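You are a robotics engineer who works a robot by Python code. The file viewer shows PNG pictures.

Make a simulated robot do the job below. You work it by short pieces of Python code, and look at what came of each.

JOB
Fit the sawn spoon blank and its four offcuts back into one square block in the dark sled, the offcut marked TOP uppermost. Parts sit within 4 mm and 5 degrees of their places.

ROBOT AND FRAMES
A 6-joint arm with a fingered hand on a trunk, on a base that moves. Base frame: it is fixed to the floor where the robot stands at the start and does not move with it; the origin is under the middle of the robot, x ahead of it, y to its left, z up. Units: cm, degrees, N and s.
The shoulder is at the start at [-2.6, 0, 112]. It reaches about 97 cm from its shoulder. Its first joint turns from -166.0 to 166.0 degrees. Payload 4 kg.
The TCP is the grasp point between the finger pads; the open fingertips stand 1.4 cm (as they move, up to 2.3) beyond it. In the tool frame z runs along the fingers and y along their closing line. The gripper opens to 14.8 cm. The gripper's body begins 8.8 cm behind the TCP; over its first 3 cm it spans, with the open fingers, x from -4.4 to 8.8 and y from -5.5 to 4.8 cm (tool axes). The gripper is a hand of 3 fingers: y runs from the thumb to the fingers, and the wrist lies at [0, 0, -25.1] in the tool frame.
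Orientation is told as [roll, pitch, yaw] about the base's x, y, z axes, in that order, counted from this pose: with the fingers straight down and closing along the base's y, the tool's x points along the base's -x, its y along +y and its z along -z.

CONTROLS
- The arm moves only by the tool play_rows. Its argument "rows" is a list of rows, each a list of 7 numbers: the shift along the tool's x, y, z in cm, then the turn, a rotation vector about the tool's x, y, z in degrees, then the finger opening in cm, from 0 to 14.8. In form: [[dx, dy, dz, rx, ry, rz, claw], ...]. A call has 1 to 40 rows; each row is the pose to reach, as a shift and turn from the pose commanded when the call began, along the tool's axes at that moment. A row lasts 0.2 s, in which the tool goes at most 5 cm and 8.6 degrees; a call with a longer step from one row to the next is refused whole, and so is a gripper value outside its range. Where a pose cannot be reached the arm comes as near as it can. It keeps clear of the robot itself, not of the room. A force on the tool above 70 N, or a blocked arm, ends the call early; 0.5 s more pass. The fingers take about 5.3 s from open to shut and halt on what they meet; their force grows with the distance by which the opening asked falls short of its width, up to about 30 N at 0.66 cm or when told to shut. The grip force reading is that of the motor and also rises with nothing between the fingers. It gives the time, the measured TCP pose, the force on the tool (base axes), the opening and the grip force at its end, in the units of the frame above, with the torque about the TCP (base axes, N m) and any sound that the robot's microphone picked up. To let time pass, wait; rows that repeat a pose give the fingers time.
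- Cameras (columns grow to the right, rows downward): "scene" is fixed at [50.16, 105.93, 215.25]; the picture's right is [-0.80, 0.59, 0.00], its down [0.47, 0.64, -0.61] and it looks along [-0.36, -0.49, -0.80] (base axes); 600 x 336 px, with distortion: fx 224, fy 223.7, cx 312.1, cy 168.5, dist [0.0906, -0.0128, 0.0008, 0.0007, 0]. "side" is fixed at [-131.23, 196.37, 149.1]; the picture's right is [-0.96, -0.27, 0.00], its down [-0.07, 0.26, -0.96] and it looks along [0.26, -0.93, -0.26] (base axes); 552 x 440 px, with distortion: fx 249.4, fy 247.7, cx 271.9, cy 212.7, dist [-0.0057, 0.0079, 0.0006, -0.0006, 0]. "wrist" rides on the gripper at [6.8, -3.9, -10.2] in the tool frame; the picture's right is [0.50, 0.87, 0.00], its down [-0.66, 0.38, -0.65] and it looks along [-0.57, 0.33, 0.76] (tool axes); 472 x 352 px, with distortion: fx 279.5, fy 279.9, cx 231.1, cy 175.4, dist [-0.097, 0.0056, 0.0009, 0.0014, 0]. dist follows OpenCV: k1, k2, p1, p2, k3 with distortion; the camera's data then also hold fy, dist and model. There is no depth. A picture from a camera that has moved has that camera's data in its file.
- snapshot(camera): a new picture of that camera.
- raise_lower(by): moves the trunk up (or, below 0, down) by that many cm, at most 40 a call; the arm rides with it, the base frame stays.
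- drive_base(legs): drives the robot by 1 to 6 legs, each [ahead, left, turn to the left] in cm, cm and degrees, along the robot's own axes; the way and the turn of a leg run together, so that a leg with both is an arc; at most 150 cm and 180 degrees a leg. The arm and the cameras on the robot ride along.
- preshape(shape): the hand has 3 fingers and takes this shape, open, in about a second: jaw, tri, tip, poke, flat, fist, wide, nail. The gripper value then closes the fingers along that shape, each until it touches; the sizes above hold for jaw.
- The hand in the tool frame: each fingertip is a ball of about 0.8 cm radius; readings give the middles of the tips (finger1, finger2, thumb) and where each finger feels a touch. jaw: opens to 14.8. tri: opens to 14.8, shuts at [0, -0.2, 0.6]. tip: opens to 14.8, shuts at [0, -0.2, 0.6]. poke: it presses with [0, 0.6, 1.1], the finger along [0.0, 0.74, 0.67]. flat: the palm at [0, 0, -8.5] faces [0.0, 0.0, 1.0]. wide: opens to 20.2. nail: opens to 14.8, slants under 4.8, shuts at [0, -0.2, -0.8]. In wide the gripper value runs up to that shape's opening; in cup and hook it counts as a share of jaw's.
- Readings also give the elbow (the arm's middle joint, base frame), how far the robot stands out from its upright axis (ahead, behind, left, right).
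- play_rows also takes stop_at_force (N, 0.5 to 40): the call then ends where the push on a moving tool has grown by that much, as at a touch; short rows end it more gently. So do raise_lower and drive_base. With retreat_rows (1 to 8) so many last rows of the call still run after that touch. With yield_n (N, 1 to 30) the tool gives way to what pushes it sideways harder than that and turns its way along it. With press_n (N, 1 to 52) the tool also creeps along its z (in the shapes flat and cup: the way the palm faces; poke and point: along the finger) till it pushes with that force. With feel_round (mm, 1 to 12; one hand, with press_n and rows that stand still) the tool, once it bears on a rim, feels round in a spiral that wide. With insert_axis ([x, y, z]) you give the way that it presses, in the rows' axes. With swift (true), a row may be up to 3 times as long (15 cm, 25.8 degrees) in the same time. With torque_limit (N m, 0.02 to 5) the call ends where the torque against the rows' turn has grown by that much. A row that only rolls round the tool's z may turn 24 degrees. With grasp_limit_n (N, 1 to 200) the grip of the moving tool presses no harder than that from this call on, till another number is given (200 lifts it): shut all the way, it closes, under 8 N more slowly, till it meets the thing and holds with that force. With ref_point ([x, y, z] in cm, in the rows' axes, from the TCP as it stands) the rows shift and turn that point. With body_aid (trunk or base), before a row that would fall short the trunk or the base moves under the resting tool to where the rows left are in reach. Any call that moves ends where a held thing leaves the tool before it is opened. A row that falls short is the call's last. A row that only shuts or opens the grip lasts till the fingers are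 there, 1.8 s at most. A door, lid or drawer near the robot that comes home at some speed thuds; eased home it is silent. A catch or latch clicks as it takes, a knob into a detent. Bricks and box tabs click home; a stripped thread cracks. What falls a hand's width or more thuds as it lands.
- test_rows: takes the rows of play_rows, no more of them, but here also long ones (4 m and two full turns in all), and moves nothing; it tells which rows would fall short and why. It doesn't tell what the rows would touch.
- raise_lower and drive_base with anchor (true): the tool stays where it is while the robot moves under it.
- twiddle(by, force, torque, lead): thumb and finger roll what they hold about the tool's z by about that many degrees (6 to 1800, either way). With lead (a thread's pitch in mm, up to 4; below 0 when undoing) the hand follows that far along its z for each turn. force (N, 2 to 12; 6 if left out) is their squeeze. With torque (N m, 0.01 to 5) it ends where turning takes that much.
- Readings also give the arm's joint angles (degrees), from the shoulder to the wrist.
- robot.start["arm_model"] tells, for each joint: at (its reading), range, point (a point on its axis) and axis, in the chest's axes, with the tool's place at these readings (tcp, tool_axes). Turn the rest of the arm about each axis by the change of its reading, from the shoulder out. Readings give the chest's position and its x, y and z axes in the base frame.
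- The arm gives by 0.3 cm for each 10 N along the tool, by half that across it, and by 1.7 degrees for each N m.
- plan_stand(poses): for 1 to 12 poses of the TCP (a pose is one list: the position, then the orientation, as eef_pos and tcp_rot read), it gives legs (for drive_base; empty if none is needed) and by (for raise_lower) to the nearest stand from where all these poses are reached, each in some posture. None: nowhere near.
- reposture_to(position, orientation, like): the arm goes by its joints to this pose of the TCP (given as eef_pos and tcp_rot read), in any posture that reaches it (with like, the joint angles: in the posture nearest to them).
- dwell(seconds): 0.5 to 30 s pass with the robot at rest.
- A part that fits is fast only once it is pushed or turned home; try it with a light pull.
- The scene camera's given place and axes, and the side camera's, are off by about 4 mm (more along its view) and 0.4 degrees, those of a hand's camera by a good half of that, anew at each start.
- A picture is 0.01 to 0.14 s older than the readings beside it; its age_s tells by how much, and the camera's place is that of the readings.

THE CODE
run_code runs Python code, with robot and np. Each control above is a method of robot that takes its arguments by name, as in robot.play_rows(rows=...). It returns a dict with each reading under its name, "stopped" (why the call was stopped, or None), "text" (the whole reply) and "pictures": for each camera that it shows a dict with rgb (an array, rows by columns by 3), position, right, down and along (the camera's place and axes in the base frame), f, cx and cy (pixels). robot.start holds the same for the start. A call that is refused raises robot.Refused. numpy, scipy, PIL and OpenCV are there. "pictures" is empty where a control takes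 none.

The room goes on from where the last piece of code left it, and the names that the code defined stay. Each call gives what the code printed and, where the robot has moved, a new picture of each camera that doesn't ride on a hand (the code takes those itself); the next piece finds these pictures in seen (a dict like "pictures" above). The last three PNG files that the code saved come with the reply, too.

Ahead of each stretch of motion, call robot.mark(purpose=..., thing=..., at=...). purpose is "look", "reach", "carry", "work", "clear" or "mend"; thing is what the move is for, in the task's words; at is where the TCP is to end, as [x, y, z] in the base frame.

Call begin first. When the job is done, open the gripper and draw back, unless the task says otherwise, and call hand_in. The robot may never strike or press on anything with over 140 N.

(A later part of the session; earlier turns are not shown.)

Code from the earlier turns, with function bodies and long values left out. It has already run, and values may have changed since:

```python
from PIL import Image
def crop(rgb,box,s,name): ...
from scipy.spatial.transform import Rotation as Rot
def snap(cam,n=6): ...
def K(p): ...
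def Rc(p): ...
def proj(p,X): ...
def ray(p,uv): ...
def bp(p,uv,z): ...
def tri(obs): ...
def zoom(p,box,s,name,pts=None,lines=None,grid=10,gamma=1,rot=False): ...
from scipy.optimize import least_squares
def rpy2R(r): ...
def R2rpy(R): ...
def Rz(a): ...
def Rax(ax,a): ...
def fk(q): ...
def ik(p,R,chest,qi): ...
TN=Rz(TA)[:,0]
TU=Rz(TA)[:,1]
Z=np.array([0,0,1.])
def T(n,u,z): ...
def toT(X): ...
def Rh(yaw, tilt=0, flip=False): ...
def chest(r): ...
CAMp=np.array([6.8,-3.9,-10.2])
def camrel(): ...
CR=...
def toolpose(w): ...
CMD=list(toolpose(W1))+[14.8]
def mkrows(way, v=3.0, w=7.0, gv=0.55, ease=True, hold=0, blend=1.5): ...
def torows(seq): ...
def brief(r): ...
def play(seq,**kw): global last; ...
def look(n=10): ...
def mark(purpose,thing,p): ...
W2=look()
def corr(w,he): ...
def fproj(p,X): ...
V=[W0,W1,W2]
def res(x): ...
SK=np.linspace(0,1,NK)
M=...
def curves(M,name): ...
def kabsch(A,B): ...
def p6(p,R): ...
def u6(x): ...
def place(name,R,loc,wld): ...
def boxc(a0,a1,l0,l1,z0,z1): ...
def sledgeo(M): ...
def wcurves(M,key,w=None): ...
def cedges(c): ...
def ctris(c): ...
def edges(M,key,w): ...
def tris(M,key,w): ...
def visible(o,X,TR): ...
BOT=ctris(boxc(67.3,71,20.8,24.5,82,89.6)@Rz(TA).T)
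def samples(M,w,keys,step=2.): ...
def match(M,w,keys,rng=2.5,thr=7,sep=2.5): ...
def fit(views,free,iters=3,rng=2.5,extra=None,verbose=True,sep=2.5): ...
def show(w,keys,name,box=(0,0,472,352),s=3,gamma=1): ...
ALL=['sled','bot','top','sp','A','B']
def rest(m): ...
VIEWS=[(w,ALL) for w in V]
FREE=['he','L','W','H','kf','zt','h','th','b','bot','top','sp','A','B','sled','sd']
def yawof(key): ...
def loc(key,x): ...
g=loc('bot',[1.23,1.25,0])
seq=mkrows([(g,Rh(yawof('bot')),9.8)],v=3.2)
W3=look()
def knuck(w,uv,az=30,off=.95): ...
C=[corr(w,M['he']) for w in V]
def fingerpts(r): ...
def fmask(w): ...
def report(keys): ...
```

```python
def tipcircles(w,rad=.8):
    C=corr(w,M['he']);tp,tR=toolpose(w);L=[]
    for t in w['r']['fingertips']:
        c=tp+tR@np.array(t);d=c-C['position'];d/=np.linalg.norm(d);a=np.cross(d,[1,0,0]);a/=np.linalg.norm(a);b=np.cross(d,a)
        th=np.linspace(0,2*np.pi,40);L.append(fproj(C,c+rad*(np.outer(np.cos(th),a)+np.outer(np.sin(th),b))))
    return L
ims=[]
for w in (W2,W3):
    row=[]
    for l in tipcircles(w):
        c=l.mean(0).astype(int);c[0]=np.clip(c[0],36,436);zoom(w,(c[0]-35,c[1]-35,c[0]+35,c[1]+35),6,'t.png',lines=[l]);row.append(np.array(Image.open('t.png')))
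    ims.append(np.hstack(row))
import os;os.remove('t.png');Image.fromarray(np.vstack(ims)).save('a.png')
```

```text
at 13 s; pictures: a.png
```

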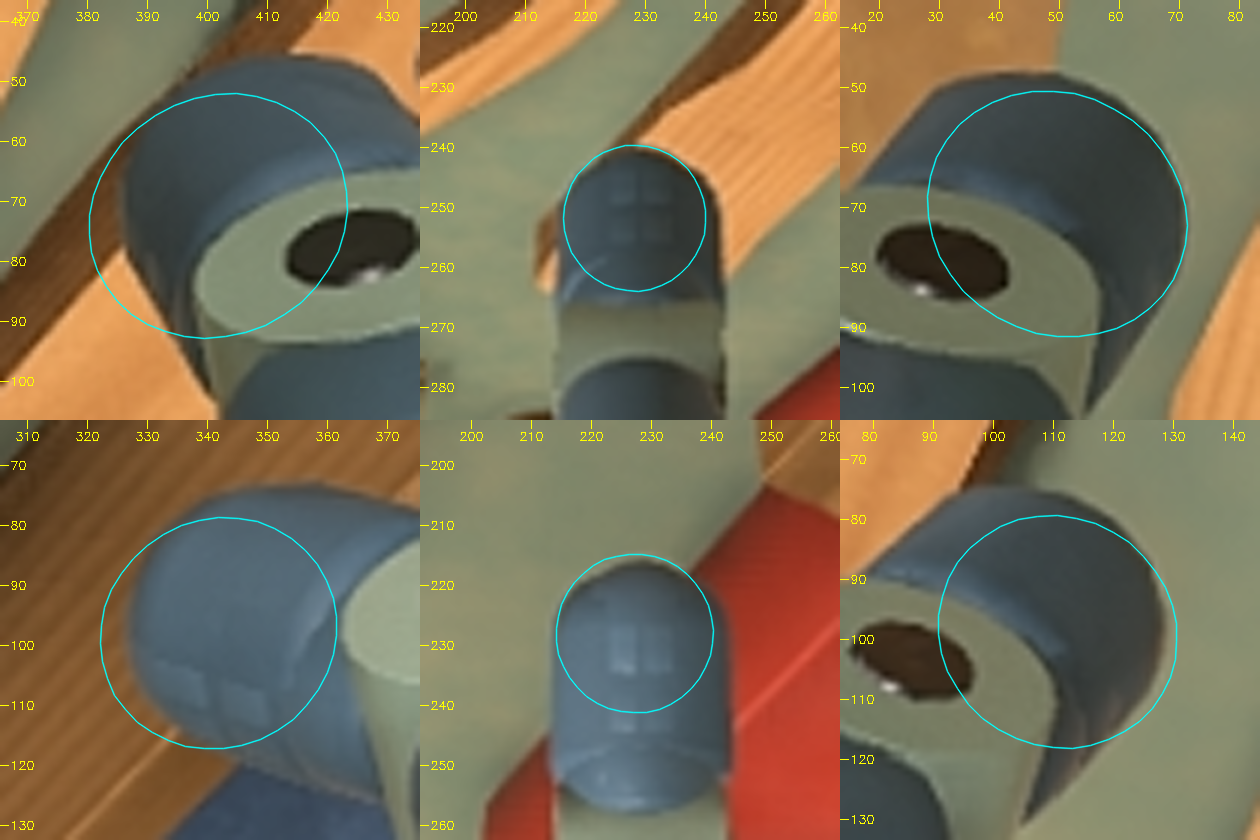

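```python
g=loc('bot',[1.15,2.0,0]);g[2]=84.08
mark('reach','bottom offcut',g)
Rg=Rh(yawof('bot'),-2)
r=play(mkrows([(g+6.3*Z,Rg,9.8),(g,Rg,9.8)],v=1.0,ease=False),stop_at_force=6)
if not r['stopped']:
    W4=look(6)
    r=play([(CMD[0],CMD[1],7.0)]*2,grasp_limit_n=15)
W5=look();show(W5,ALL,'c.png')
```

```text
t 17.0 T[76.4   8.5  84.13] rot [2.1, -0.3, -69.2] F [-0.1, -0.2, 0.0] M [0.0, 0.01, -0.01] w 9.69 gf 0.1
 tips [[4.9, 2.78, 0.67], [-4.89, 2.82, 0.6], [0.03, -5.64, 0.59]] q [-1.1, 54.7, 0.0, 62.3, 0.5, 53.1, -19.9] stopped None 
  ["joints allow a turn about the tool's z of: [190.0, -150.0]", 'stops so far: 1']
cam-based tcp [76.47  8.66 84.19] minus cmd [ 0.06 -0.09  0.11] rot err [-0.16 -0.21 -0.26]
t 18.5 T[76.41  8.5  84.13] rot [2.1, -0.3, -69.2] F [0.3, 1.4, -0.6] M [-0.01, 0.05, 0.01] w 7.04 gf 3.0
 tips [[3.06, 2.13, 0.5], [-3.0, 2.18, 0.43], [0.01, -4.85, 0.57]] q [-1.1, 54.7, 0.0, 62.2, 0.5, 53.1, -19.9] stopped None 
  ['mean force: [0.17, -0.01, 0.1]', 'touch: [[3.08, 1.59, 0.51], [-2.92, 1.58, 0.41], [0.01, -4.19, 0.53]]', "joints allow a turn about the tool's z of: [190.0, -150.0]", 'stops so far: 1']
cam-based tcp [76.47  8.66 84.19] minus cmd [ 0.06 -0.09  0.11] rot err [-0.18 -0.18 -0.25]
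at 18 s; pictures: scene, side, c.png
```

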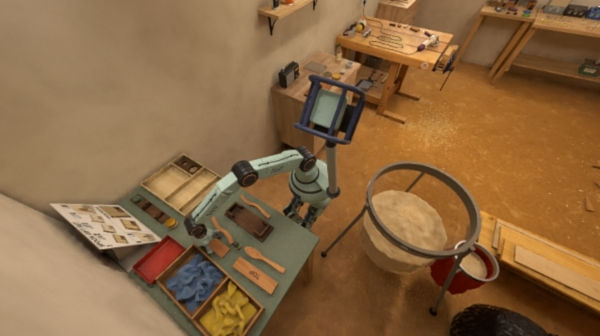

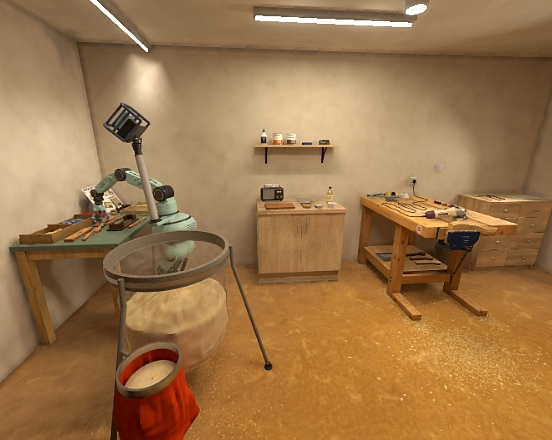

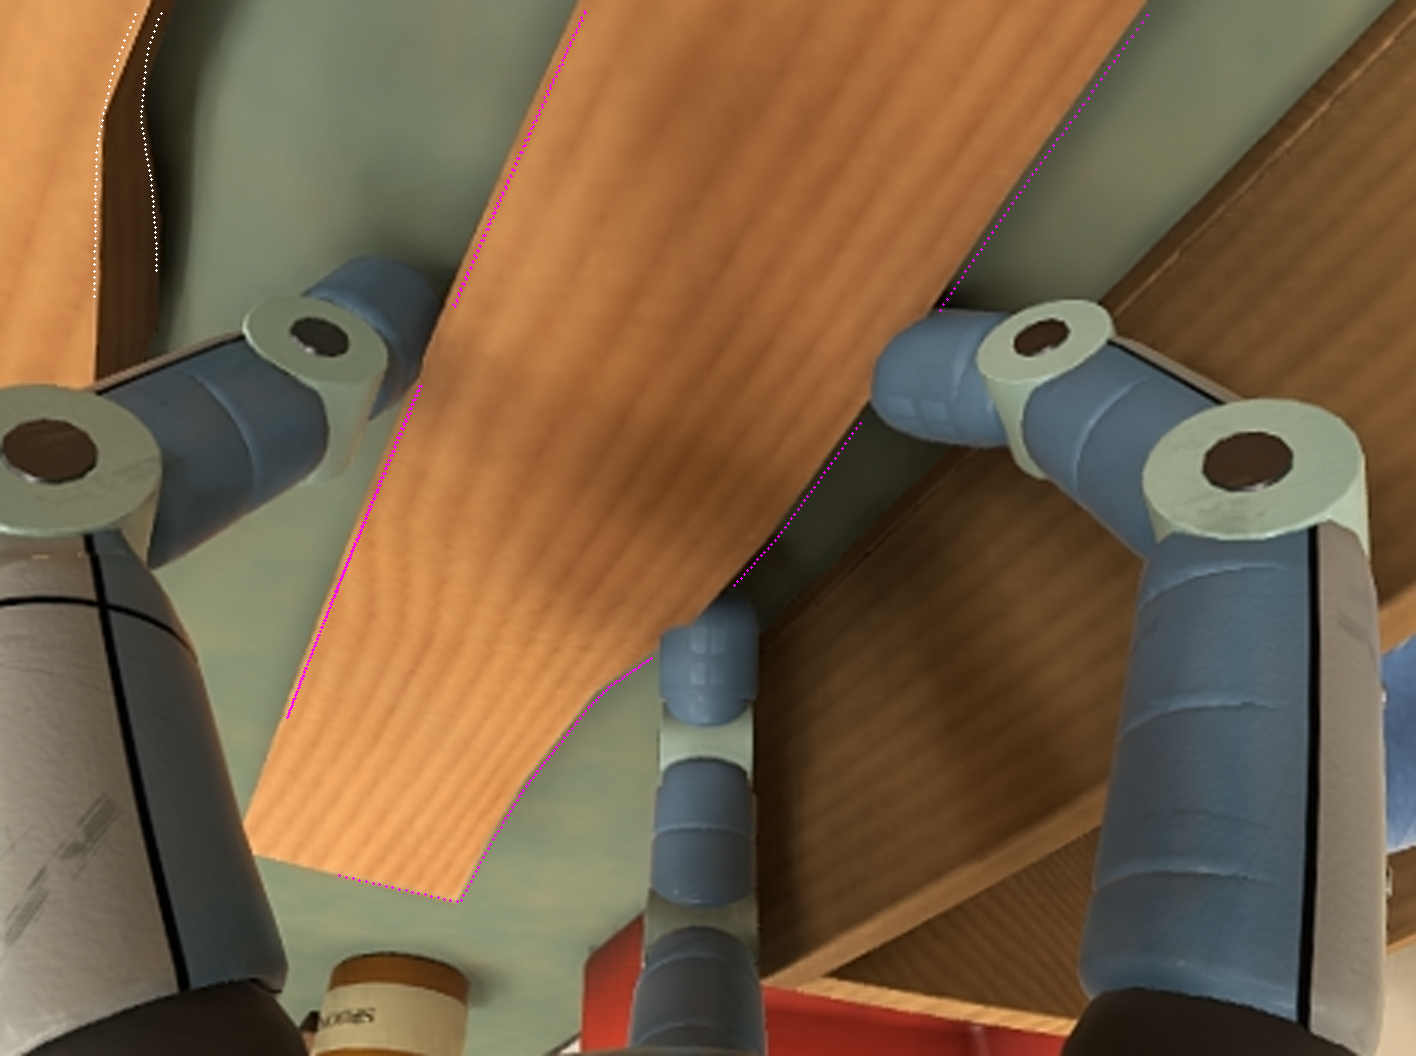

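```python
r=play([(CMD[0],CMD[1],6.0)]*2,grasp_limit_n=12)
W5=look();show(W5,ALL,'c.png')
```

```text
t 19.3 T[76.38  8.5  84.14] rot [2.1, -0.3, -69.2] F [0.3, 0.2, 0.3] M [0.0, 0.09, -0.01] w 6.65 gf 11.9
 tips [[2.42, 2.26, 0.28], [-2.5, 2.22, 0.37], [0.06, -4.71, 0.58]] q [-1.1, 54.7, 0.0, 62.2, 0.5, 53.2, -19.8] stopped None 
  ['mean force: [-0.2, -0.09, 0.48]', 'touch: [[2.47, 1.61, 0.47], [-2.42, 1.57, 0.43], [0.01, -4.23, 0.55]]', "joints allow a turn about the tool's z of: [190.0, -150.0]", 'stops so far: 1']
cam-based tcp [76.44  8.66 84.19] minus cmd [ 0.04 -0.08  0.11] rot err [-0.17 -0.13 -0.27]
at 19 s; pictures: scene, side, c.png
```

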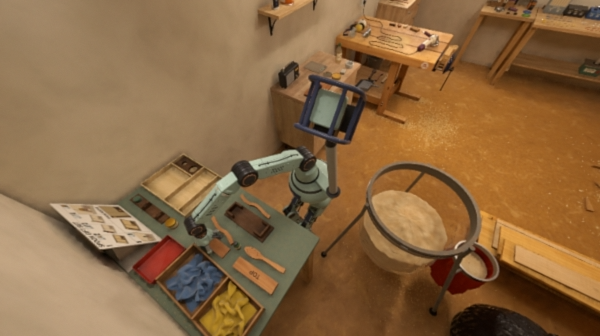

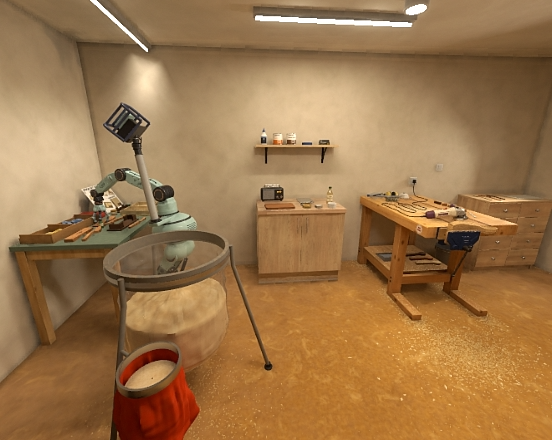

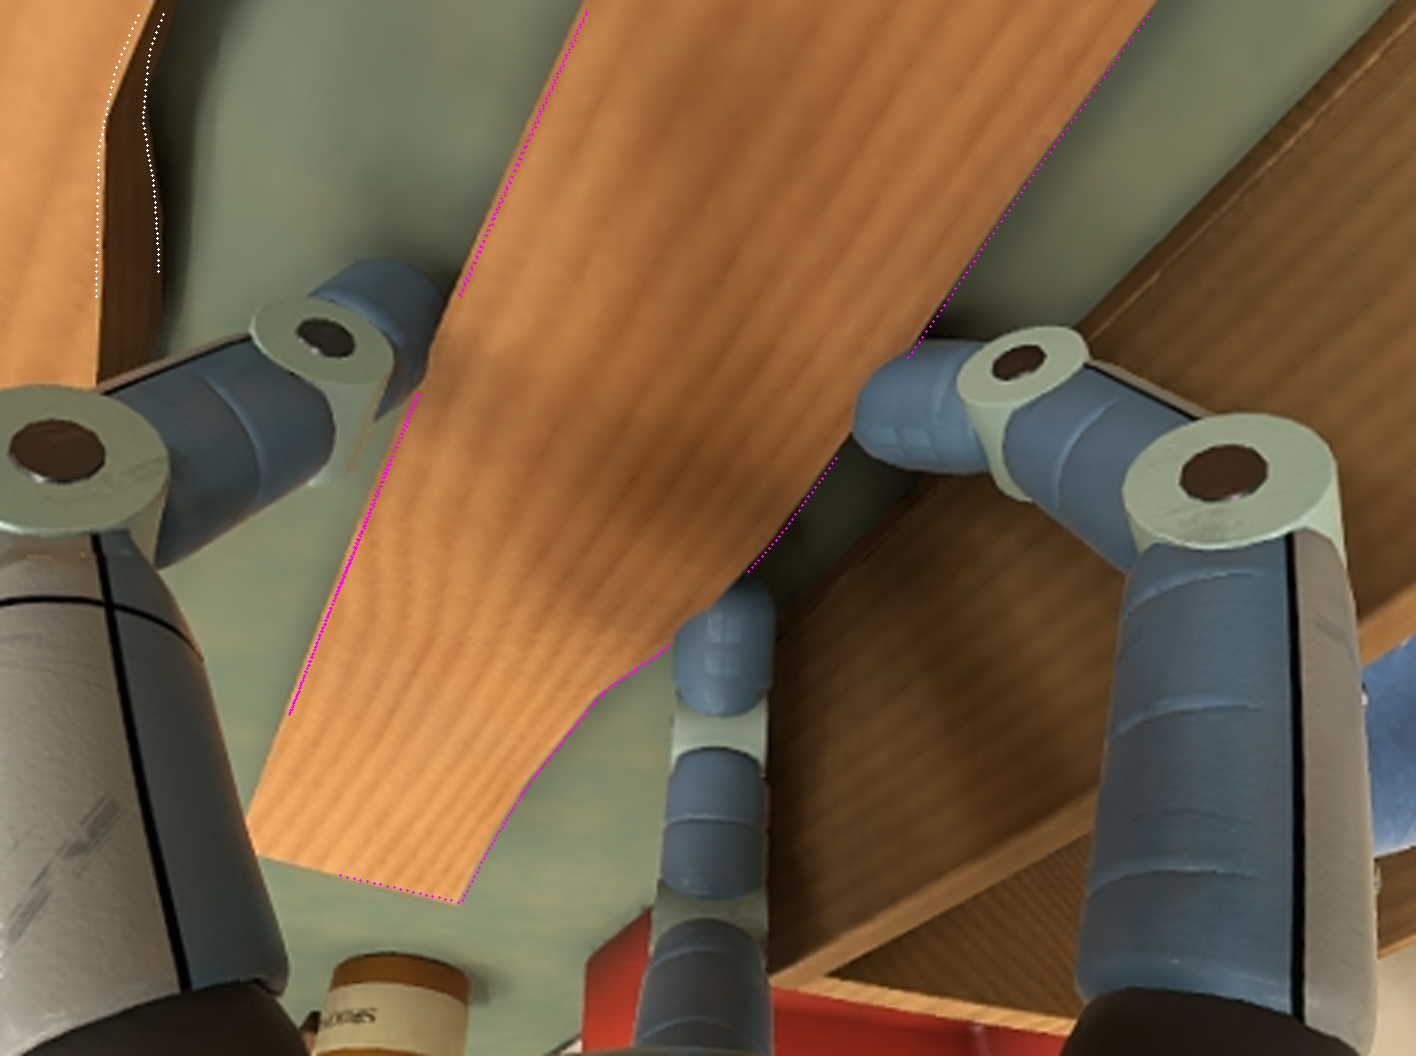

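```python
VIEWS.append((W4,ALL));fit(VIEWS,FREE,3,rng=3,extra=rest)
for k in FREE[:6]+FREE[-2:]: print(k,M[k])
report(ALL[1:])
def tohand(key,w):
    tp,tR=toolpose(w);p,R=u6(M[key]);M[key.split('_')[0]+'_h']=p6(tR.T@(p-tp),tR.T@R)
def sledpose(): return T(M['sled'][0],M['sled'][1],M['zt'][0]+M['sd'][0]),Rz(M['sled'][2])
def tcpfor(key,p,R):
    hp,hR=u6(M[key]);Rt=R@hR.T;return p-Rt@hp,Rt
def insled(key,w=None):
    p,R=u6(M[key])
    if key.endswith('_h'): tp,tR=toolpose(w);p=tp+tR@p;R=tR@R
    sp,sR=sledpose();print(key,'in sled frame',sR.T@(p-sp),'rot',np.degrees(Rot.from_matrix(sR.T@R).as_rotvec()));return sR.T@(p-sp),sR.T@R
tohand('bot',W5);sp,sR=sledpose();pt,Rt=tcpfor('bot_h',sp+5.6*Z,sR)
mark('carry','bottom offcut',pt-5.6*Z)
p0=CMD[0]
seq=mkrows([(p0+2*Z-.2*TN,CMD[1],6,1.0),(p0+7.5*Z-2.5*TN,CMD[1],6,2),(pt+6*TN-4*TU+1.5*Z,Rt,6),(pt,Rt,6,2)],hold=1)
r=play(seq,grasp_limit_n=12)
W6=look();K6=['sled','top','sp','A','B','bot_h'];show(W6,K6,'c.png')
```

```text
n 4491 rms 0.269
he [ 0.05  0.89 -1.16  0.07 -0.49  0.02]
L [25.98]
W [5.72]
H [5.45]
kf [0.08]
zt [83.8]
sled [54.21 16.65 19.72]
sd [ 1.27  5.52  5.47 16.    4.18 14.26  3.02 13.16  8.51]
bot [75.27  6.73 83.81] yaw 21.01 rest [ 0.02 -0.43 -0.  ]
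top [74.63 40.82 80.86] yaw 23.37 rest [-0.03 -0.64  0.  ]
sp [66.19 39.91 82.79] yaw 26.49 rest [ 0.02 -0.34 -0.  ]
A [47.08 12.78 86.62] yaw 18.83 rest [ -0.02 -89.92   0.02]
B [64.16  6.56 82.98] yaw -170.04 rest [ -0.29 -90.08   0.29]
t 22.9 T[55.33 18.42 90.99] rot [1.7, -0.2, -70.5] F [0.0, -0.1, -1.3] M [0.01, 0.01, 0.0] w 6.84 gf 12.3
 tips [[2.62, 1.95, 0.41], [-2.59, 1.87, 0.36], [0.01, -4.87, 0.66]] q [-4.4, 20.3, 0.0, 119.6, -0.7, 30.7, -14.4] stopped None 
  ['touch: [[2.53, 1.43, 0.42], [-2.58, 1.39, 0.39], [0.02, -4.37, 0.58]]', "joints allow a turn about the tool's z of: [180.0, -160.0]", 'stops so far: 1']
cam-based tcp [55.25 18.54 90.87] minus cmd [-0.18 -0.02 -0.18] rot err [0.05 0.22 0.12]
at 23 s; pictures: scene, side, c.png
```

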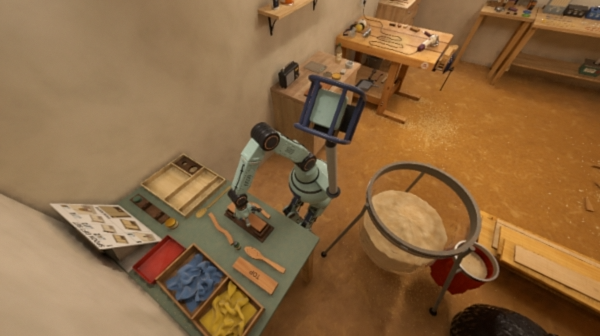

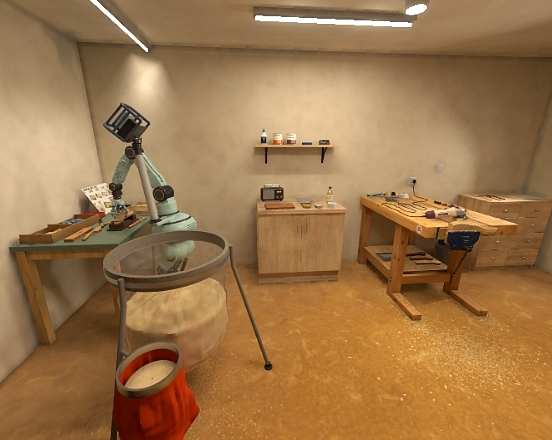

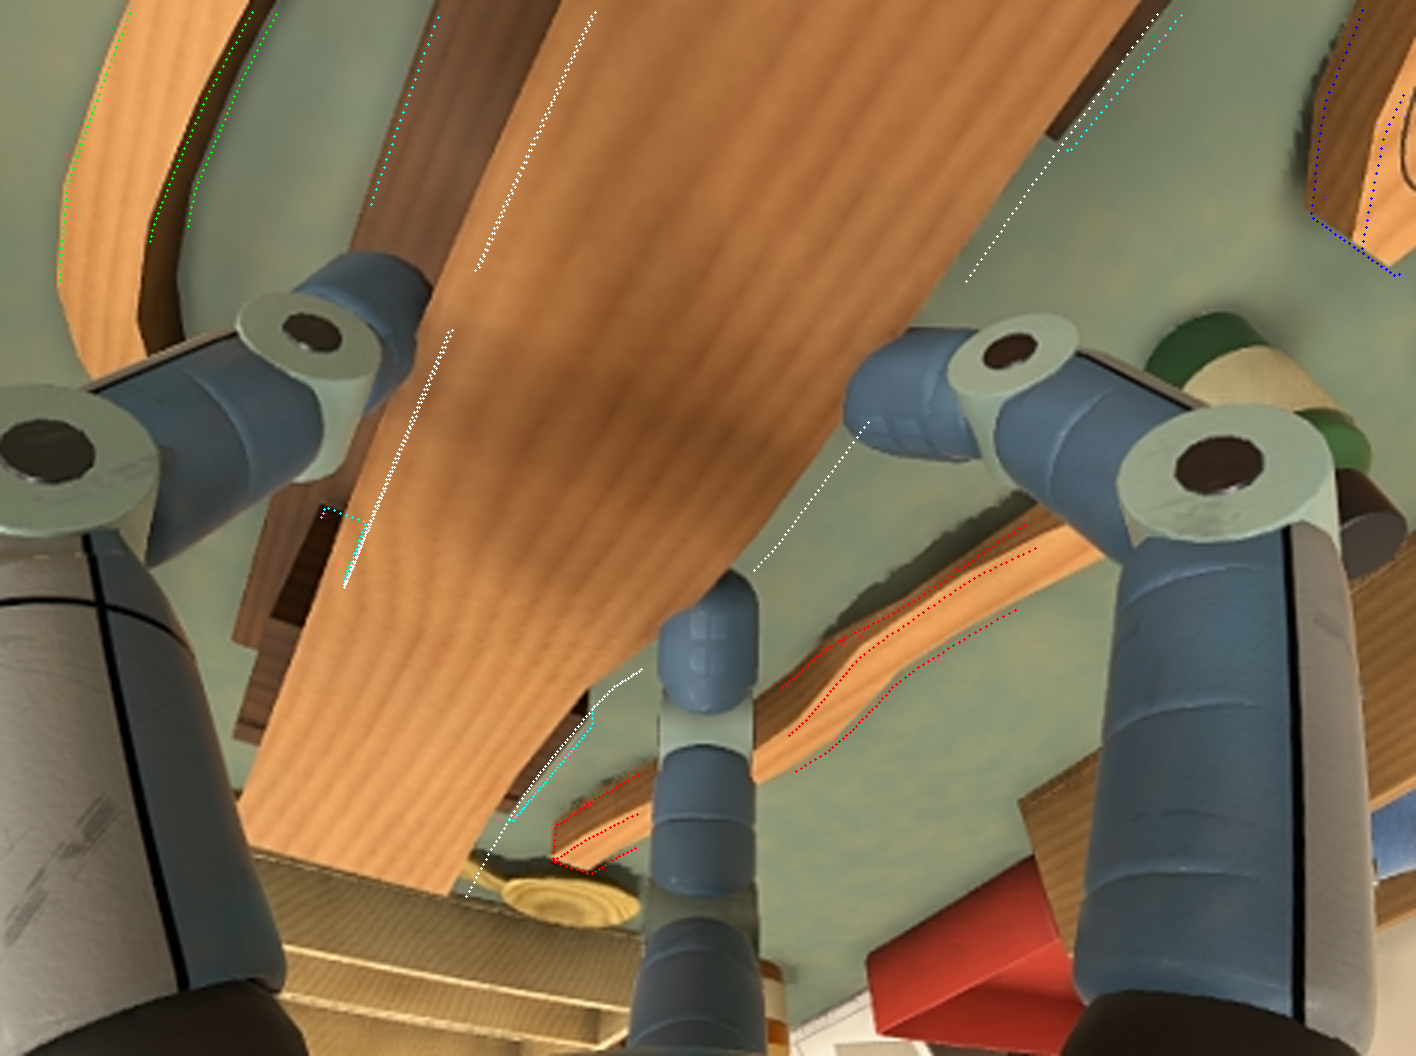

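```python
def tposeM(m,w):
    p,R=toolpose(w);d=m.get(w.get('id'),np.zeros(6));return p+d[:3],Rot.from_rotvec(np.radians(d[3:])).as_matrix()@R
def camM(m,w):
    p,R=tposeM(m,w);q={k:w[k] for k in('f','fy','cx','cy','dist')};Rw=CR@R.T;he=m['he']
    q['position']=p+R@CAMp+Rw.T@he[:3];q['right'],q['down'],q['along']=Rot.from_rotvec(np.radians(he[3:6])).as_matrix()@Rw;return q
def wcurves(M,key,w=None):
    p,R=u6(M[key]);c=curves(M,key.split('_')[0])@R.T+p
    if key.endswith('_h'): tp,tR=tposeM(M,w);c=c@tR.T+tp
    return c
def samples(M,w,keys,step=2.):
    C=camM(M,w);TR=np.concatenate([tris(M,k,w) for k in keys]+[BOT]);out=[]
    if 'mask' not in w: w['mask']=fmask(w)
    for k in keys:
        E=edges(M,k,w);dist=np.maximum(np.linalg.norm(E-C['position'],axis=2).mean(1),8);n=np.maximum(1,np.round(np.linalg.norm(E[:,1]-E[:,0],axis=1)/dist*280/step)).astype(int)
        ei=np.repeat(np.arange(len(E)),n);f=np.concatenate([(np.arange(m)+.5)/m for m in n]);X=E[ei,0]+f[:,None]*(E[ei,1]-E[ei,0])
        d=X-C['position'];ok=d@C['along']>.62*np.linalg.norm(d,axis=1)
        uv=fproj(C,X);t=fproj(C,X+.01*(E[ei,1]-E[ei,0]))-uv;t/=np.linalg.norm(t,axis=1)[:,None]+1e-12
        ok&=(uv[:,0]>3)&(uv[:,0]<468)&(uv[:,1]>3)&(uv[:,1]<348)
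        if ok.any(): ok[ok]=visible(C['position'],X[ok],TR)&~w['mask'][uv[ok,1].astype(int),uv[ok,0].astype(int)]
        out.append(dict(k=k,ei=ei[ok],f=f[ok],uv=uv[ok],n=np.c_[-t[ok,1],t[ok,0]]))
    return out
def fmask(w):
    r=w.get('r',robot.start);C=camM(M,w);tp,tR=tposeM(M,w)
    yy,xx=np.mgrid[:352,:472];D=ray(C,np.c_[xx.ravel(),yy.ravel()]);hit=np.zeros(len(D),bool)
    for F in fingerpts(r):
        for a,b,ra,rb in zip(F[:-1],F[1:],(1.6,1.6,1.4),(1.6,1.4,1.0)):
            for f in np.linspace(0,1,7):
                c=tp+tR@(a+f*(b-a))-C['position'];t=D@c;hit|=(t>0)&(c@c-t*t<(ra+f*(rb-ra))**2)
    return hit.reshape(352,472)
def reg(w):
    if 'id' not in w: w['id']='v%d'%len([k for k in M if k[0]=='v']);M[w['id']]=np.zeros(6)
    return w['id']
HZ=CR[:,2]
def fit(views,free,iters=3,rng=2.5,extra=None,verbose=True,sep=2.5,c2=.25):
    free=list(free)+[reg(w) for w,_ in views]
    for it in range(iters):
        MS=[(w,match(M,w,keys,rng,sep=sep)) for w,keys in views];x0=np.concatenate([M[k] for k in free]);idx=np.cumsum([0]+[len(M[k]) for k in free])
        def unp(x):
            m=dict(M)
            for k,a,b in zip(free,idx[:-1],idx[1:]): m[k]=x[a:b]
            return m
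        def res(x):
            m=unp(x);out=[];cache={}
            for w,S in MS:
                C=camM(m,w);out.append(m[w['id']]*[10,10,10,6,6,6])
                for s in S:
                    if not len(s['ei']): continue
                    if s['k'].endswith('_h') or s['k'] not in cache: cache[s['k']]=edges(m,s['k'],w)
                    E=cache[s['k']];X=E[s['ei'],0]+s['f'][:,None]*(E[s['ei'],1]-E[s['ei'],0]);r=((fproj(C,X)-s['m'])*s['n']).sum(1)
                    out.append(np.sign(r)*np.sqrt(c2*np.log1p(r*r/c2)))
            out+=[(x-x0)*.3,m['he']*4,[(m['he'][:3]@HZ-.05)*100]]
            for k,wt in(('h',3),('b',2),('th',10)):
                if k in free: out.append(np.diff(m[k],2)*wt)
            if extra: out.append(extra(m))
            return np.concatenate(out)
        s=least_squares(res,x0,max_nfev=8);M.update(unp(s.x))
    if verbose: print('n',len(s.fun),'rms',round(s.fun.std(),3))
    return s
dz=.05-M['he'][:3]@HZ;M['he'][:3]+=dz*HZ;M['zt']=M['zt']-dz
for k in ALL[1:]: M[k][2]-=dz
M['bot_h'][2]+=dz;M['bot_h'][1]-=.3
fit([(W6,K6)],['bot_h'],3,rng=6,c2=4);fit([(W6,K6)],['bot_h'],2)
VIEWS.append((W6,K6));fit(VIEWS,FREE+['bot_h'],3,extra=rest)
for k in FREE[:6]+FREE[-2:]+[w['id'] for w,_ in VIEWS]: print(k,M[k])
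report(ALL[1:])
def wpose(key,w=None,m=None):
    m=m or M;p,R=u6(m[key])
    if key.endswith('_h'): tp,tR=tposeM(m,w);p=tp+tR@p;R=tR@R
    return p,R
def insled(key,w=None):
    p,R=wpose(key,w);sp,sR=sledpose();print(key,'in sled frame',sR.T@(p-sp),'rot',np.degrees(Rot.from_matrix(sR.T@R).as_rotvec()));return sR.T@(p-sp),sR.T@R
insled('bot_h',W6);print(M['bot_h']);show(W6,K6,'c.png')
```

```text
n 765 rms 0.504
n 762 rms 0.255
n 5280 rms 0.232
he [ 0.13 -0.09 -0.01  0.09 -0.28 -0.18]
L [26.07]
W [5.81]
H [5.41]
kf [0.09]
zt [82.14]
sled [54.21 16.58 19.52]
sd [ 1.29  5.53  5.49 16.03  4.2  14.32  3.03 13.18  8.54]
v1 [-0.02 -0.06 -0.08 -0.    0.09  0.03]
v2 [ 0.    0.05  0.05  0.03  0.05 -0.03]
v3 [-0.01  0.02 -0.07 -0.03 -0.04  0.07]
v4 [ 0.01  0.02  0.07 -0.01 -0.02 -0.06]
v5 [-0.07 -0.03 -0.04 -0.04  0.02  0.01]
v0 [ 0.09  0.    0.06  0.02 -0.11 -0.01]
bot [75.34  6.54 82.13] yaw 20.65 rest [ 0.02 -0.14 -0.  ]
top [74.79 40.77 79.24] yaw 23.03 rest [-0.02 -0.23  0.  ]
sp [66.34 39.92 81.16] yaw 26.08 rest [ 0.06 -0.4  -0.  ]
A [47.02 12.74 85.01] yaw 18.67 rest [ -0.01 -90.     0.01]
B [64.17  6.43 81.31] yaw -170.23 rest [ -0.24 -89.89   0.24]
bot_h in sled frame [-0.35 -0.12  5.48] rot [ 0.56 -0.98 -0.29]
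[  -2.07   -1.5     2.   -126.26 -126.96    0.13]
at 23 s; pictures: c.png
```

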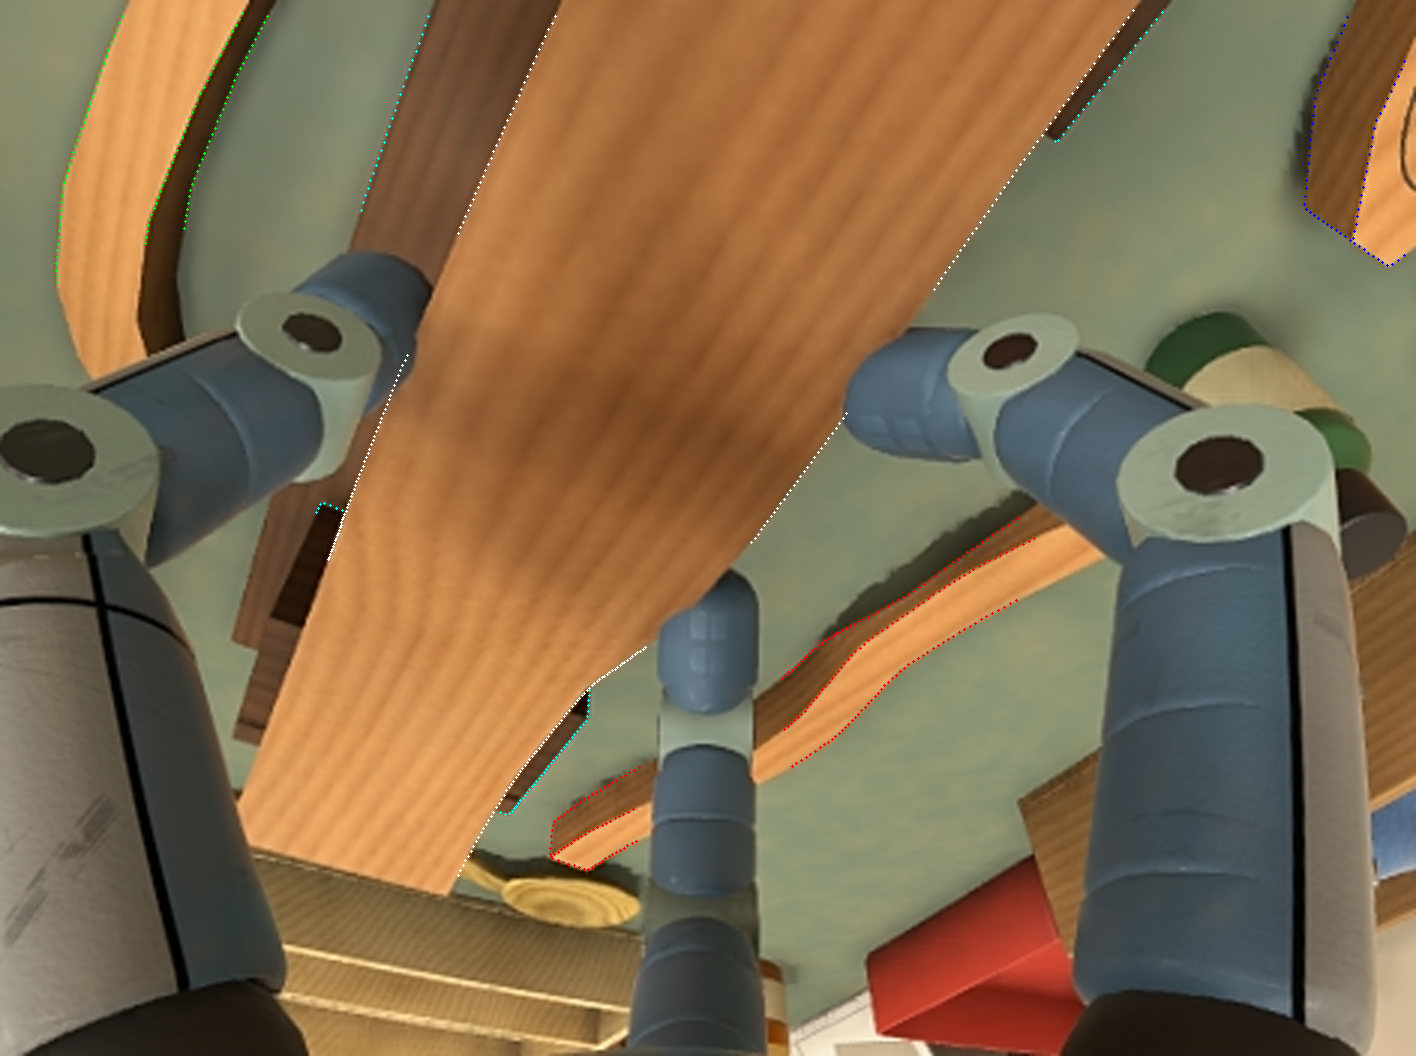

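```python
def fmask(w):
    r=w.get('r',robot.start);C=camM(M,w);tp,tR=tposeM(M,w)
    yy,xx=np.mgrid[:352,:472];D=ray(C,np.c_[xx.ravel(),yy.ravel()]);hit=np.zeros(len(D),bool)
    for F in fingerpts(r):
        for a,b,ra,rb in zip(F[:-1],F[1:],(1.05,1.5,1.4),(1.5,1.4,1.0)):
            for f in np.linspace(0,1,9):
                c=tp+tR@(a+f*(b-a))-C['position'];t=D@c;hit|=(t>0)&(c@c-t*t<(ra+f*(rb-ra))**2)
    return hit.reshape(352,472)
W6.pop('mask');fit([(W6,K6)],['bot_h'],2);insled('bot_h',W6)
def target(key,w,p,R):
    # commanded TCP pose that puts the held part at world pose p,R
    pt,Rt=tcpfor(key,p,R);d=M[w['id']];return pt-d[:3],Rot.from_rotvec(-np.radians(d[3:])).as_matrix()@Rt
sp,sR=sledpose();pt,Rt=target('bot_h',W6,sp,sR);print(toT(pt),toT(CMD[0]),R2rpy(Rt))
r=play(mkrows([(pt+4.8*Z,Rt,6,.3),(pt+3.2*Z,Rt,6,.4)],ease=False,blend=0),stop_at_force=4)
W7=look();fit([(W7,K6)],['bot_h'],3,rng=4);insled('bot_h',W7);print(M[W7['id']]);show(W7,K6,'c.png')
```

```text
n 915 rms 0.198
bot_h in sled frame [-0.36 -0.11  5.48] rot [ 0.5  -0.93 -0.31]
[55.63 18.66 85.35] [55.43 18.55 91.05] [  0.55  -0.65 -70.12]
t 24.8 T[55.71 18.55 88.46] rot [0.9, -0.5, -70.4] F [2.2, 0.3, -1.0] M [0.04, -0.05, 0.04] w 6.84 gf 12.2
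 tips [[2.62, 1.95, 0.41], [-2.59, 1.87, 0.36], [0.01, -4.87, 0.66]] q [-5.0, 23.8, 0.0, 118.9, -2.3, 28.5, -12.5] stopped None 
  ['touch: [[2.6, 1.49, 0.37], [-2.68, 1.39, 0.41], [-0.02, -4.45, 0.67]]', "joints allow a turn about the tool's z of: [180.0, -160.0]", 'stops so far: 1']
cam-based tcp [55.56 18.7  88.38] minus cmd [-0.07  0.04 -0.17] rot err [-0.   -0.23 -0.2 ]
n 893 rms 0.261
bot_h in sled frame [-0.11 -0.05  3.19] rot [-0.79 -0.15 -0.04]
[ 0.06 -0.06  0.17  0.02 -0.01 -0.03]
at 25 s; pictures: scene, side, c.png
```

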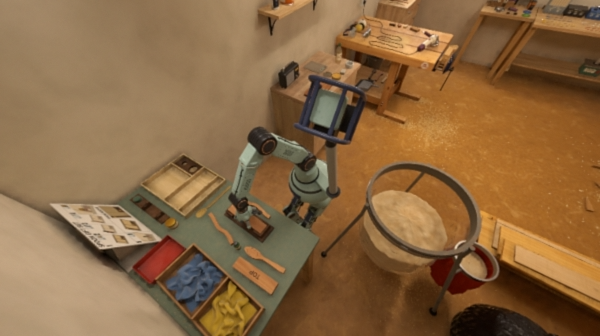

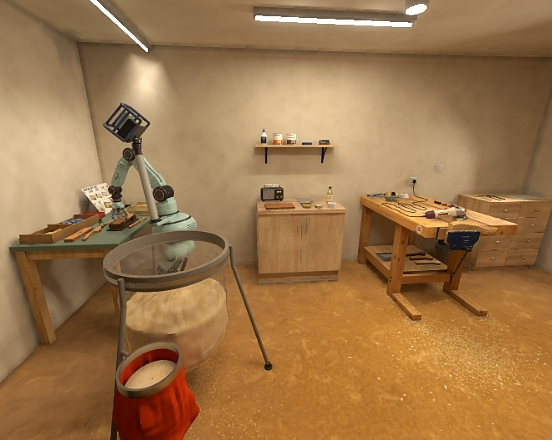

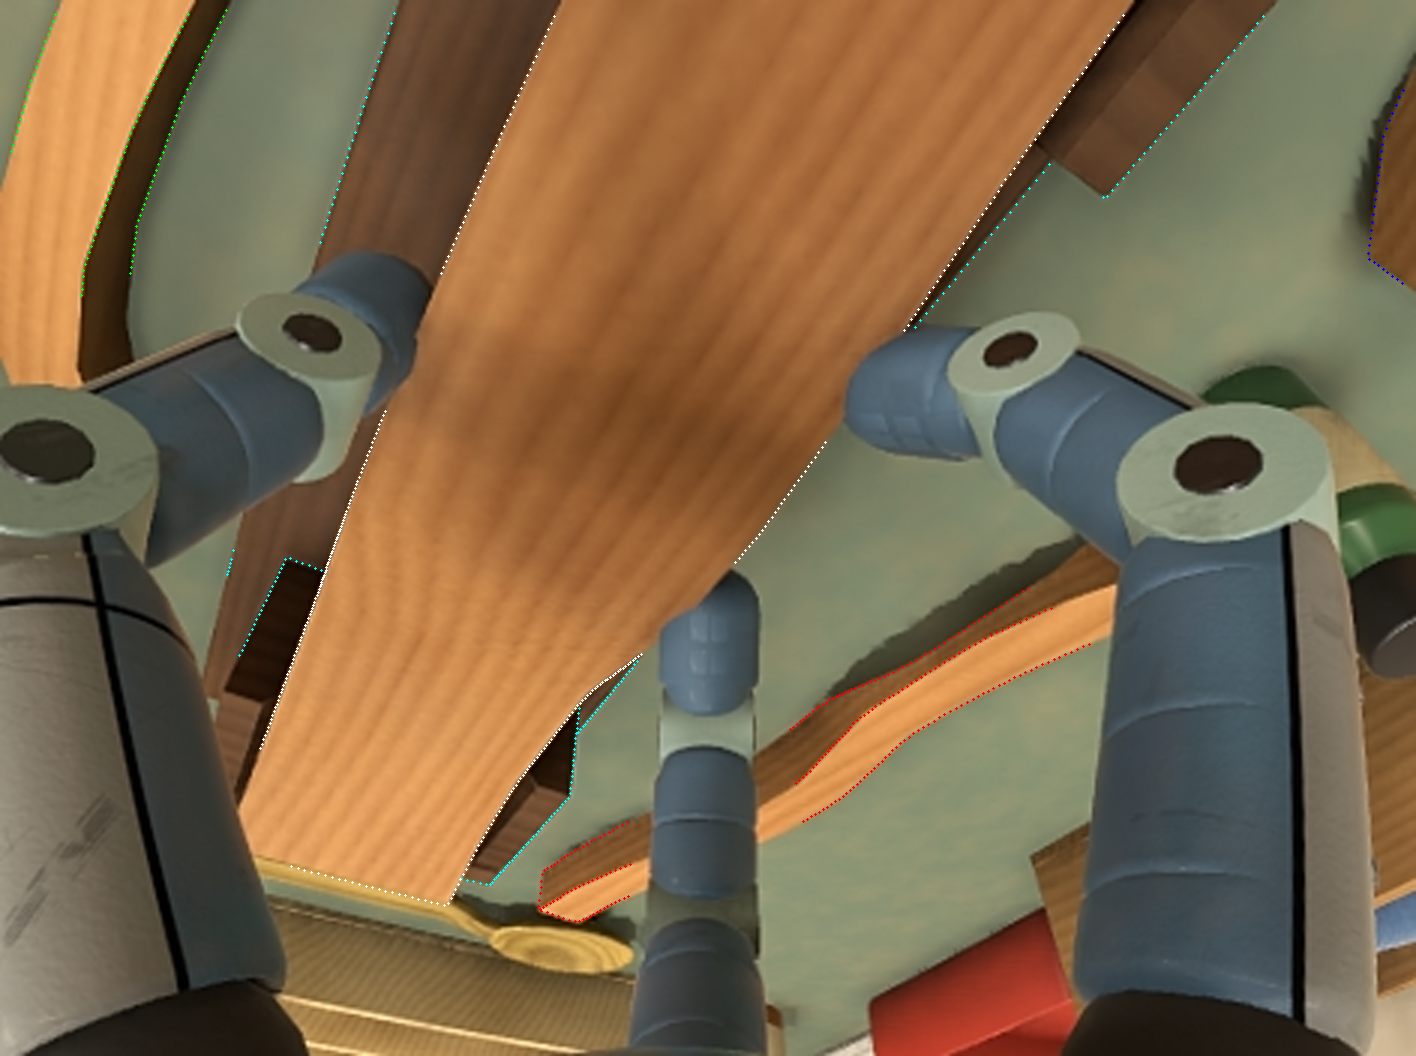

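```python
p=CMD[0]+.1*TN
r=play(mkrows([(p-.5*Z,CMD[1],6,.4),(p-2.7*Z,CMD[1],6,.45),(p-3.45*Z,CMD[1],6,.15)],ease=False,blend=0),stop_at_force=4)
W8=look();fit([(W8,K6)],['bot_h'],3,rng=4);insled('bot_h',W8);print(M[W8['id']]);show(W8,K6,'c.png')
```

```text
t 27.4 T[55.69 18.53 85.44] rot [0.7, -0.5, -70.5] F [-0.1, -0.5, 0.0] M [0.03, 0.01, 0.04] w 6.85 gf 12.1
 tips [[2.6, 1.96, 0.32], [-2.59, 1.87, 0.36], [0.01, -4.87, 0.66]] q [-4.9, 27.9, 0.0, 118.7, -2.5, 24.6, -12.3] stopped stopped in row 11: the force on the tool changed by as much as was asked; the commanded pose now lies on the row's line, as far along as the tool got 
  ['touch: [[2.59, 1.37, 0.36], [-2.63, 1.38, 0.43], [-0.06, -4.44, 0.59]]', "joints allow a turn about the tool's z of: [180.0, -160.0]", 'stops so far: 1', "stopped in row 11: the force on the tool changed by as much as was asked; the commanded pose now lies on the row's line, as far along as the tool got"]
cam-based tcp [55.68 18.71 85.48] minus cmd [0. 0. 0.] rot err [0. 0. 0.]
n 928 rms 0.267
bot_h in sled frame [-0.11 -0.03  0.08] rot [-0.01 -0.21  0.03]
[-0.02 -0.14 -0.    0.12 -0.04  0.12]
at 27 s; pictures: scene, side, c.png
```

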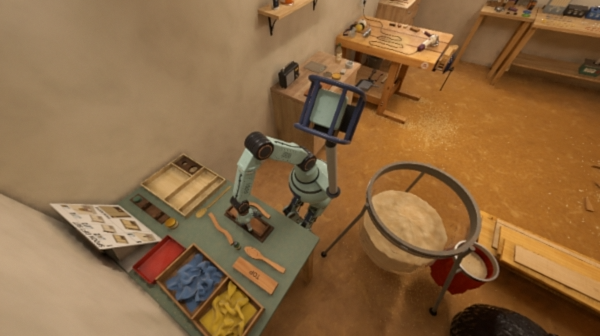

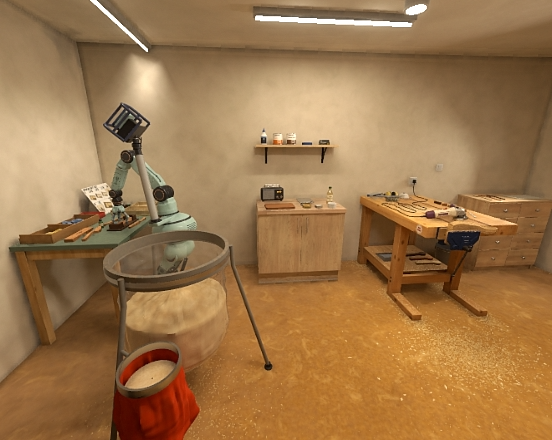

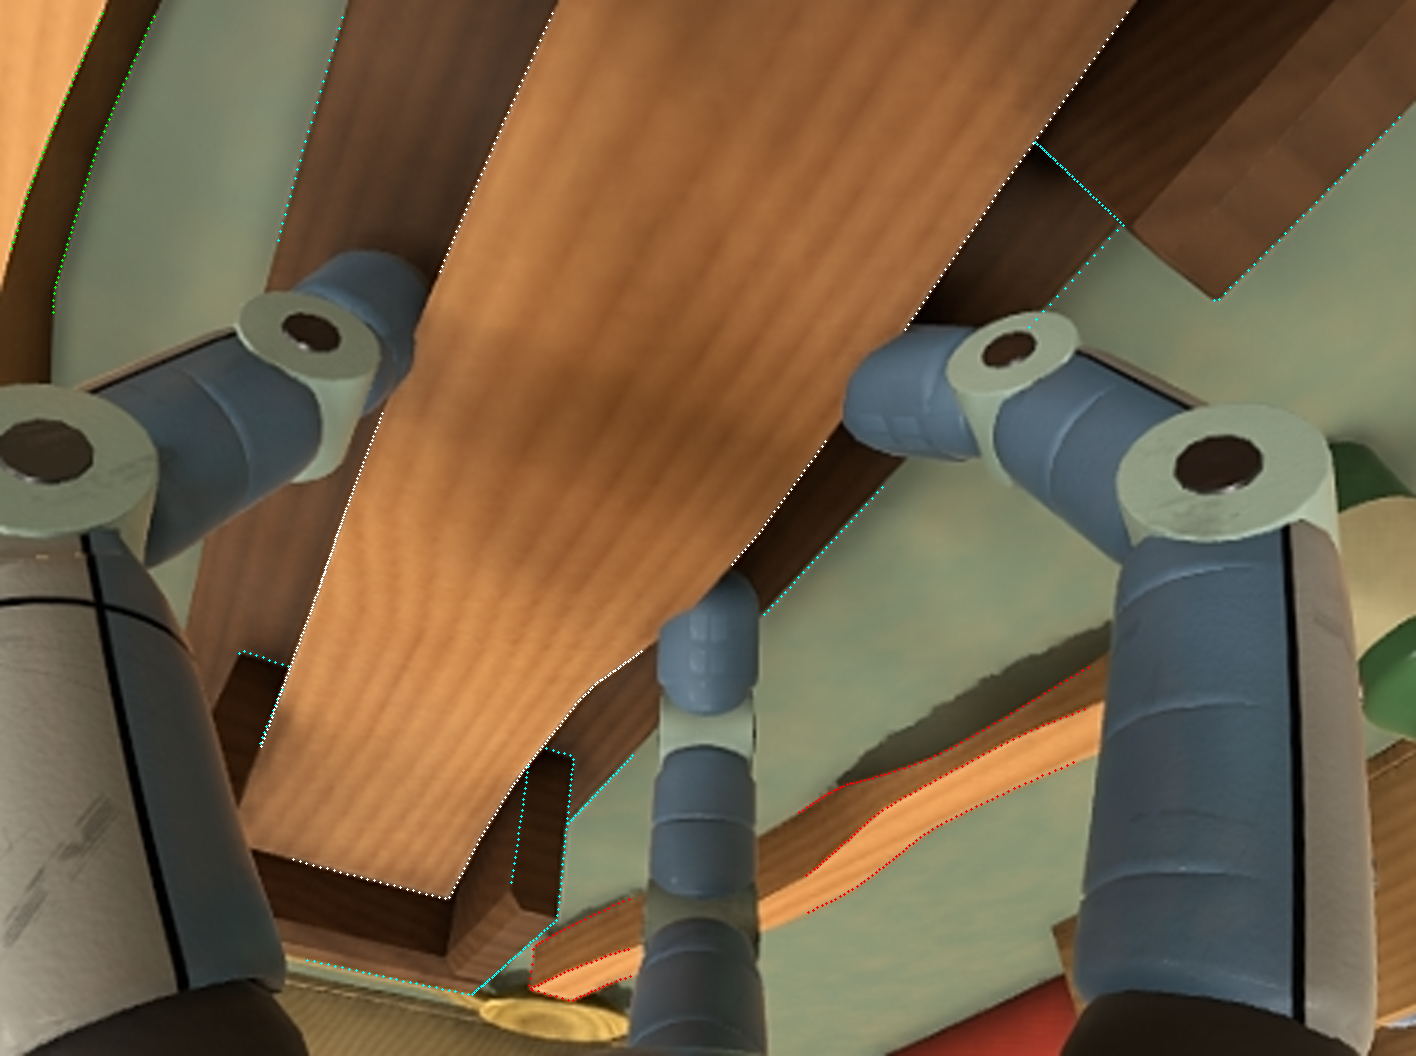

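```python
M['bot_s']=p6(*wpose('bot_h',W8));M['bot_s'][2]=sledpose()[0][2]
wd=M['W'][0]/2-M['b']-M['kf'][0];ms=wd*M['th'];ms[[0,-1]]*=.5;print('com s',(ms*SK*26).sum()/ms.sum(),'from outer',(ms*wd/2).sum()/ms.sum(),'w',(ms*(M['h']+M['th']/2)).sum()/ms.sum())
gA=loc('A',[-M['W'][0]/2+1.38,1.27,3.13-.58])+.6*Z;RA=Rh(yawof('A'));print(toT(gA))
print(ik(gA,RA,chest(last),[10,30,130,0,20,-30]))
p=CMD[0].copy()
mark('clear','bottom offcut',p+3.5*Z)
r=play([(p-.1*TN,CMD[1],8.0),(p-.15*TN,CMD[1],9.1),(p-.15*TN,CMD[1],9.1)])
mark('reach','near side offcut',gA)
seq=mkrows([(p-.2*TN-.4*TU+1.2*Z,CMD[1],9.1,1),(p-.5*TN-1*TU+3.6*Z,CMD[1],9.1,1.5),(gA+5.5*Z+3*TN,RA,6.0),(gA+3.5*Z,RA,5.0,1.5)],hold=1)
print(robot.test_rows(rows=torows(seq))['text'])
if r['grip_width']>8.6: r=play(seq)
K9=['sled','top','sp','A','B','bot_s'];W9=look();fit([(W9,K9)],['bot_s'],3,rng=4);print(M[W9['id']]);insled('bot_s');show(W9,K9,'c.png')
```

```text
com s 14.322041349454196 from outer 0.8441415707264777 w 2.555314448163682
[44.52 14.1  84.08]
(array([  7.38,  23.94, 134.37,   4.21,  13.88, -29.9 ]), np.float64(1.466677131369421e-08))
t 29.1 T[55.5  18.57 85.42] rot [0.7, -0.5, -70.2] F [1.9, -1.2, -0.6] M [0.03, 0.05, -0.17] w 9.18 gf 0.0
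 tips [[4.57, 2.82, 0.6], [-4.73, 2.7, 0.66], [-0.01, -5.37, 0.53]] q [-4.8, 27.8, 0.0, 118.9, -2.4, 24.6, -12.7] stopped None 
  ['touch: [[6.44, 2.99, -2.17], -, -]', "joints allow a turn about the tool's z of: [180.0, -160.0]", 'stops so far: 1']
every row is in reach
fingertips at the last pose, as now bent (base frame): [[38.0, 34.0, 87.1], [40.9, 25.1, 87.1], [31.7, 27.0, 87.1]]
t 32.2 T[44.48 14.21 87.75] rot [0.0, 0.2, -71.0] F [-0.6, 0.2, -0.4] M [0.04, 0.02, -0.03] w 5.03 gf 0.1
 tips [[2.85, 1.56, 0.63], [-2.82, 1.64, 0.66], [0.02, -3.38, 0.57]] q [7.8, 18.0, 0.0, 134.6, 3.3, 19.7, -29.7] stopped None 
  ["joints allow a turn about the tool's z of: [200.0, -140.0]", 'stops so far: 1']
cam-based tcp [44.44 14.04 87.78] minus cmd [-0.08 -0.06  0.19] rot err [ 0.05 -0.06  0.47]
n 1025 rms 0.344
[-0.04 -0.1  -0.08  0.05  0.19 -0.02]
bot_s in sled frame [-0.14 -0.06  0.14] rot [ 0.21 -0.14  0.15]
at 32 s; pictures: scene, side, c.png
```

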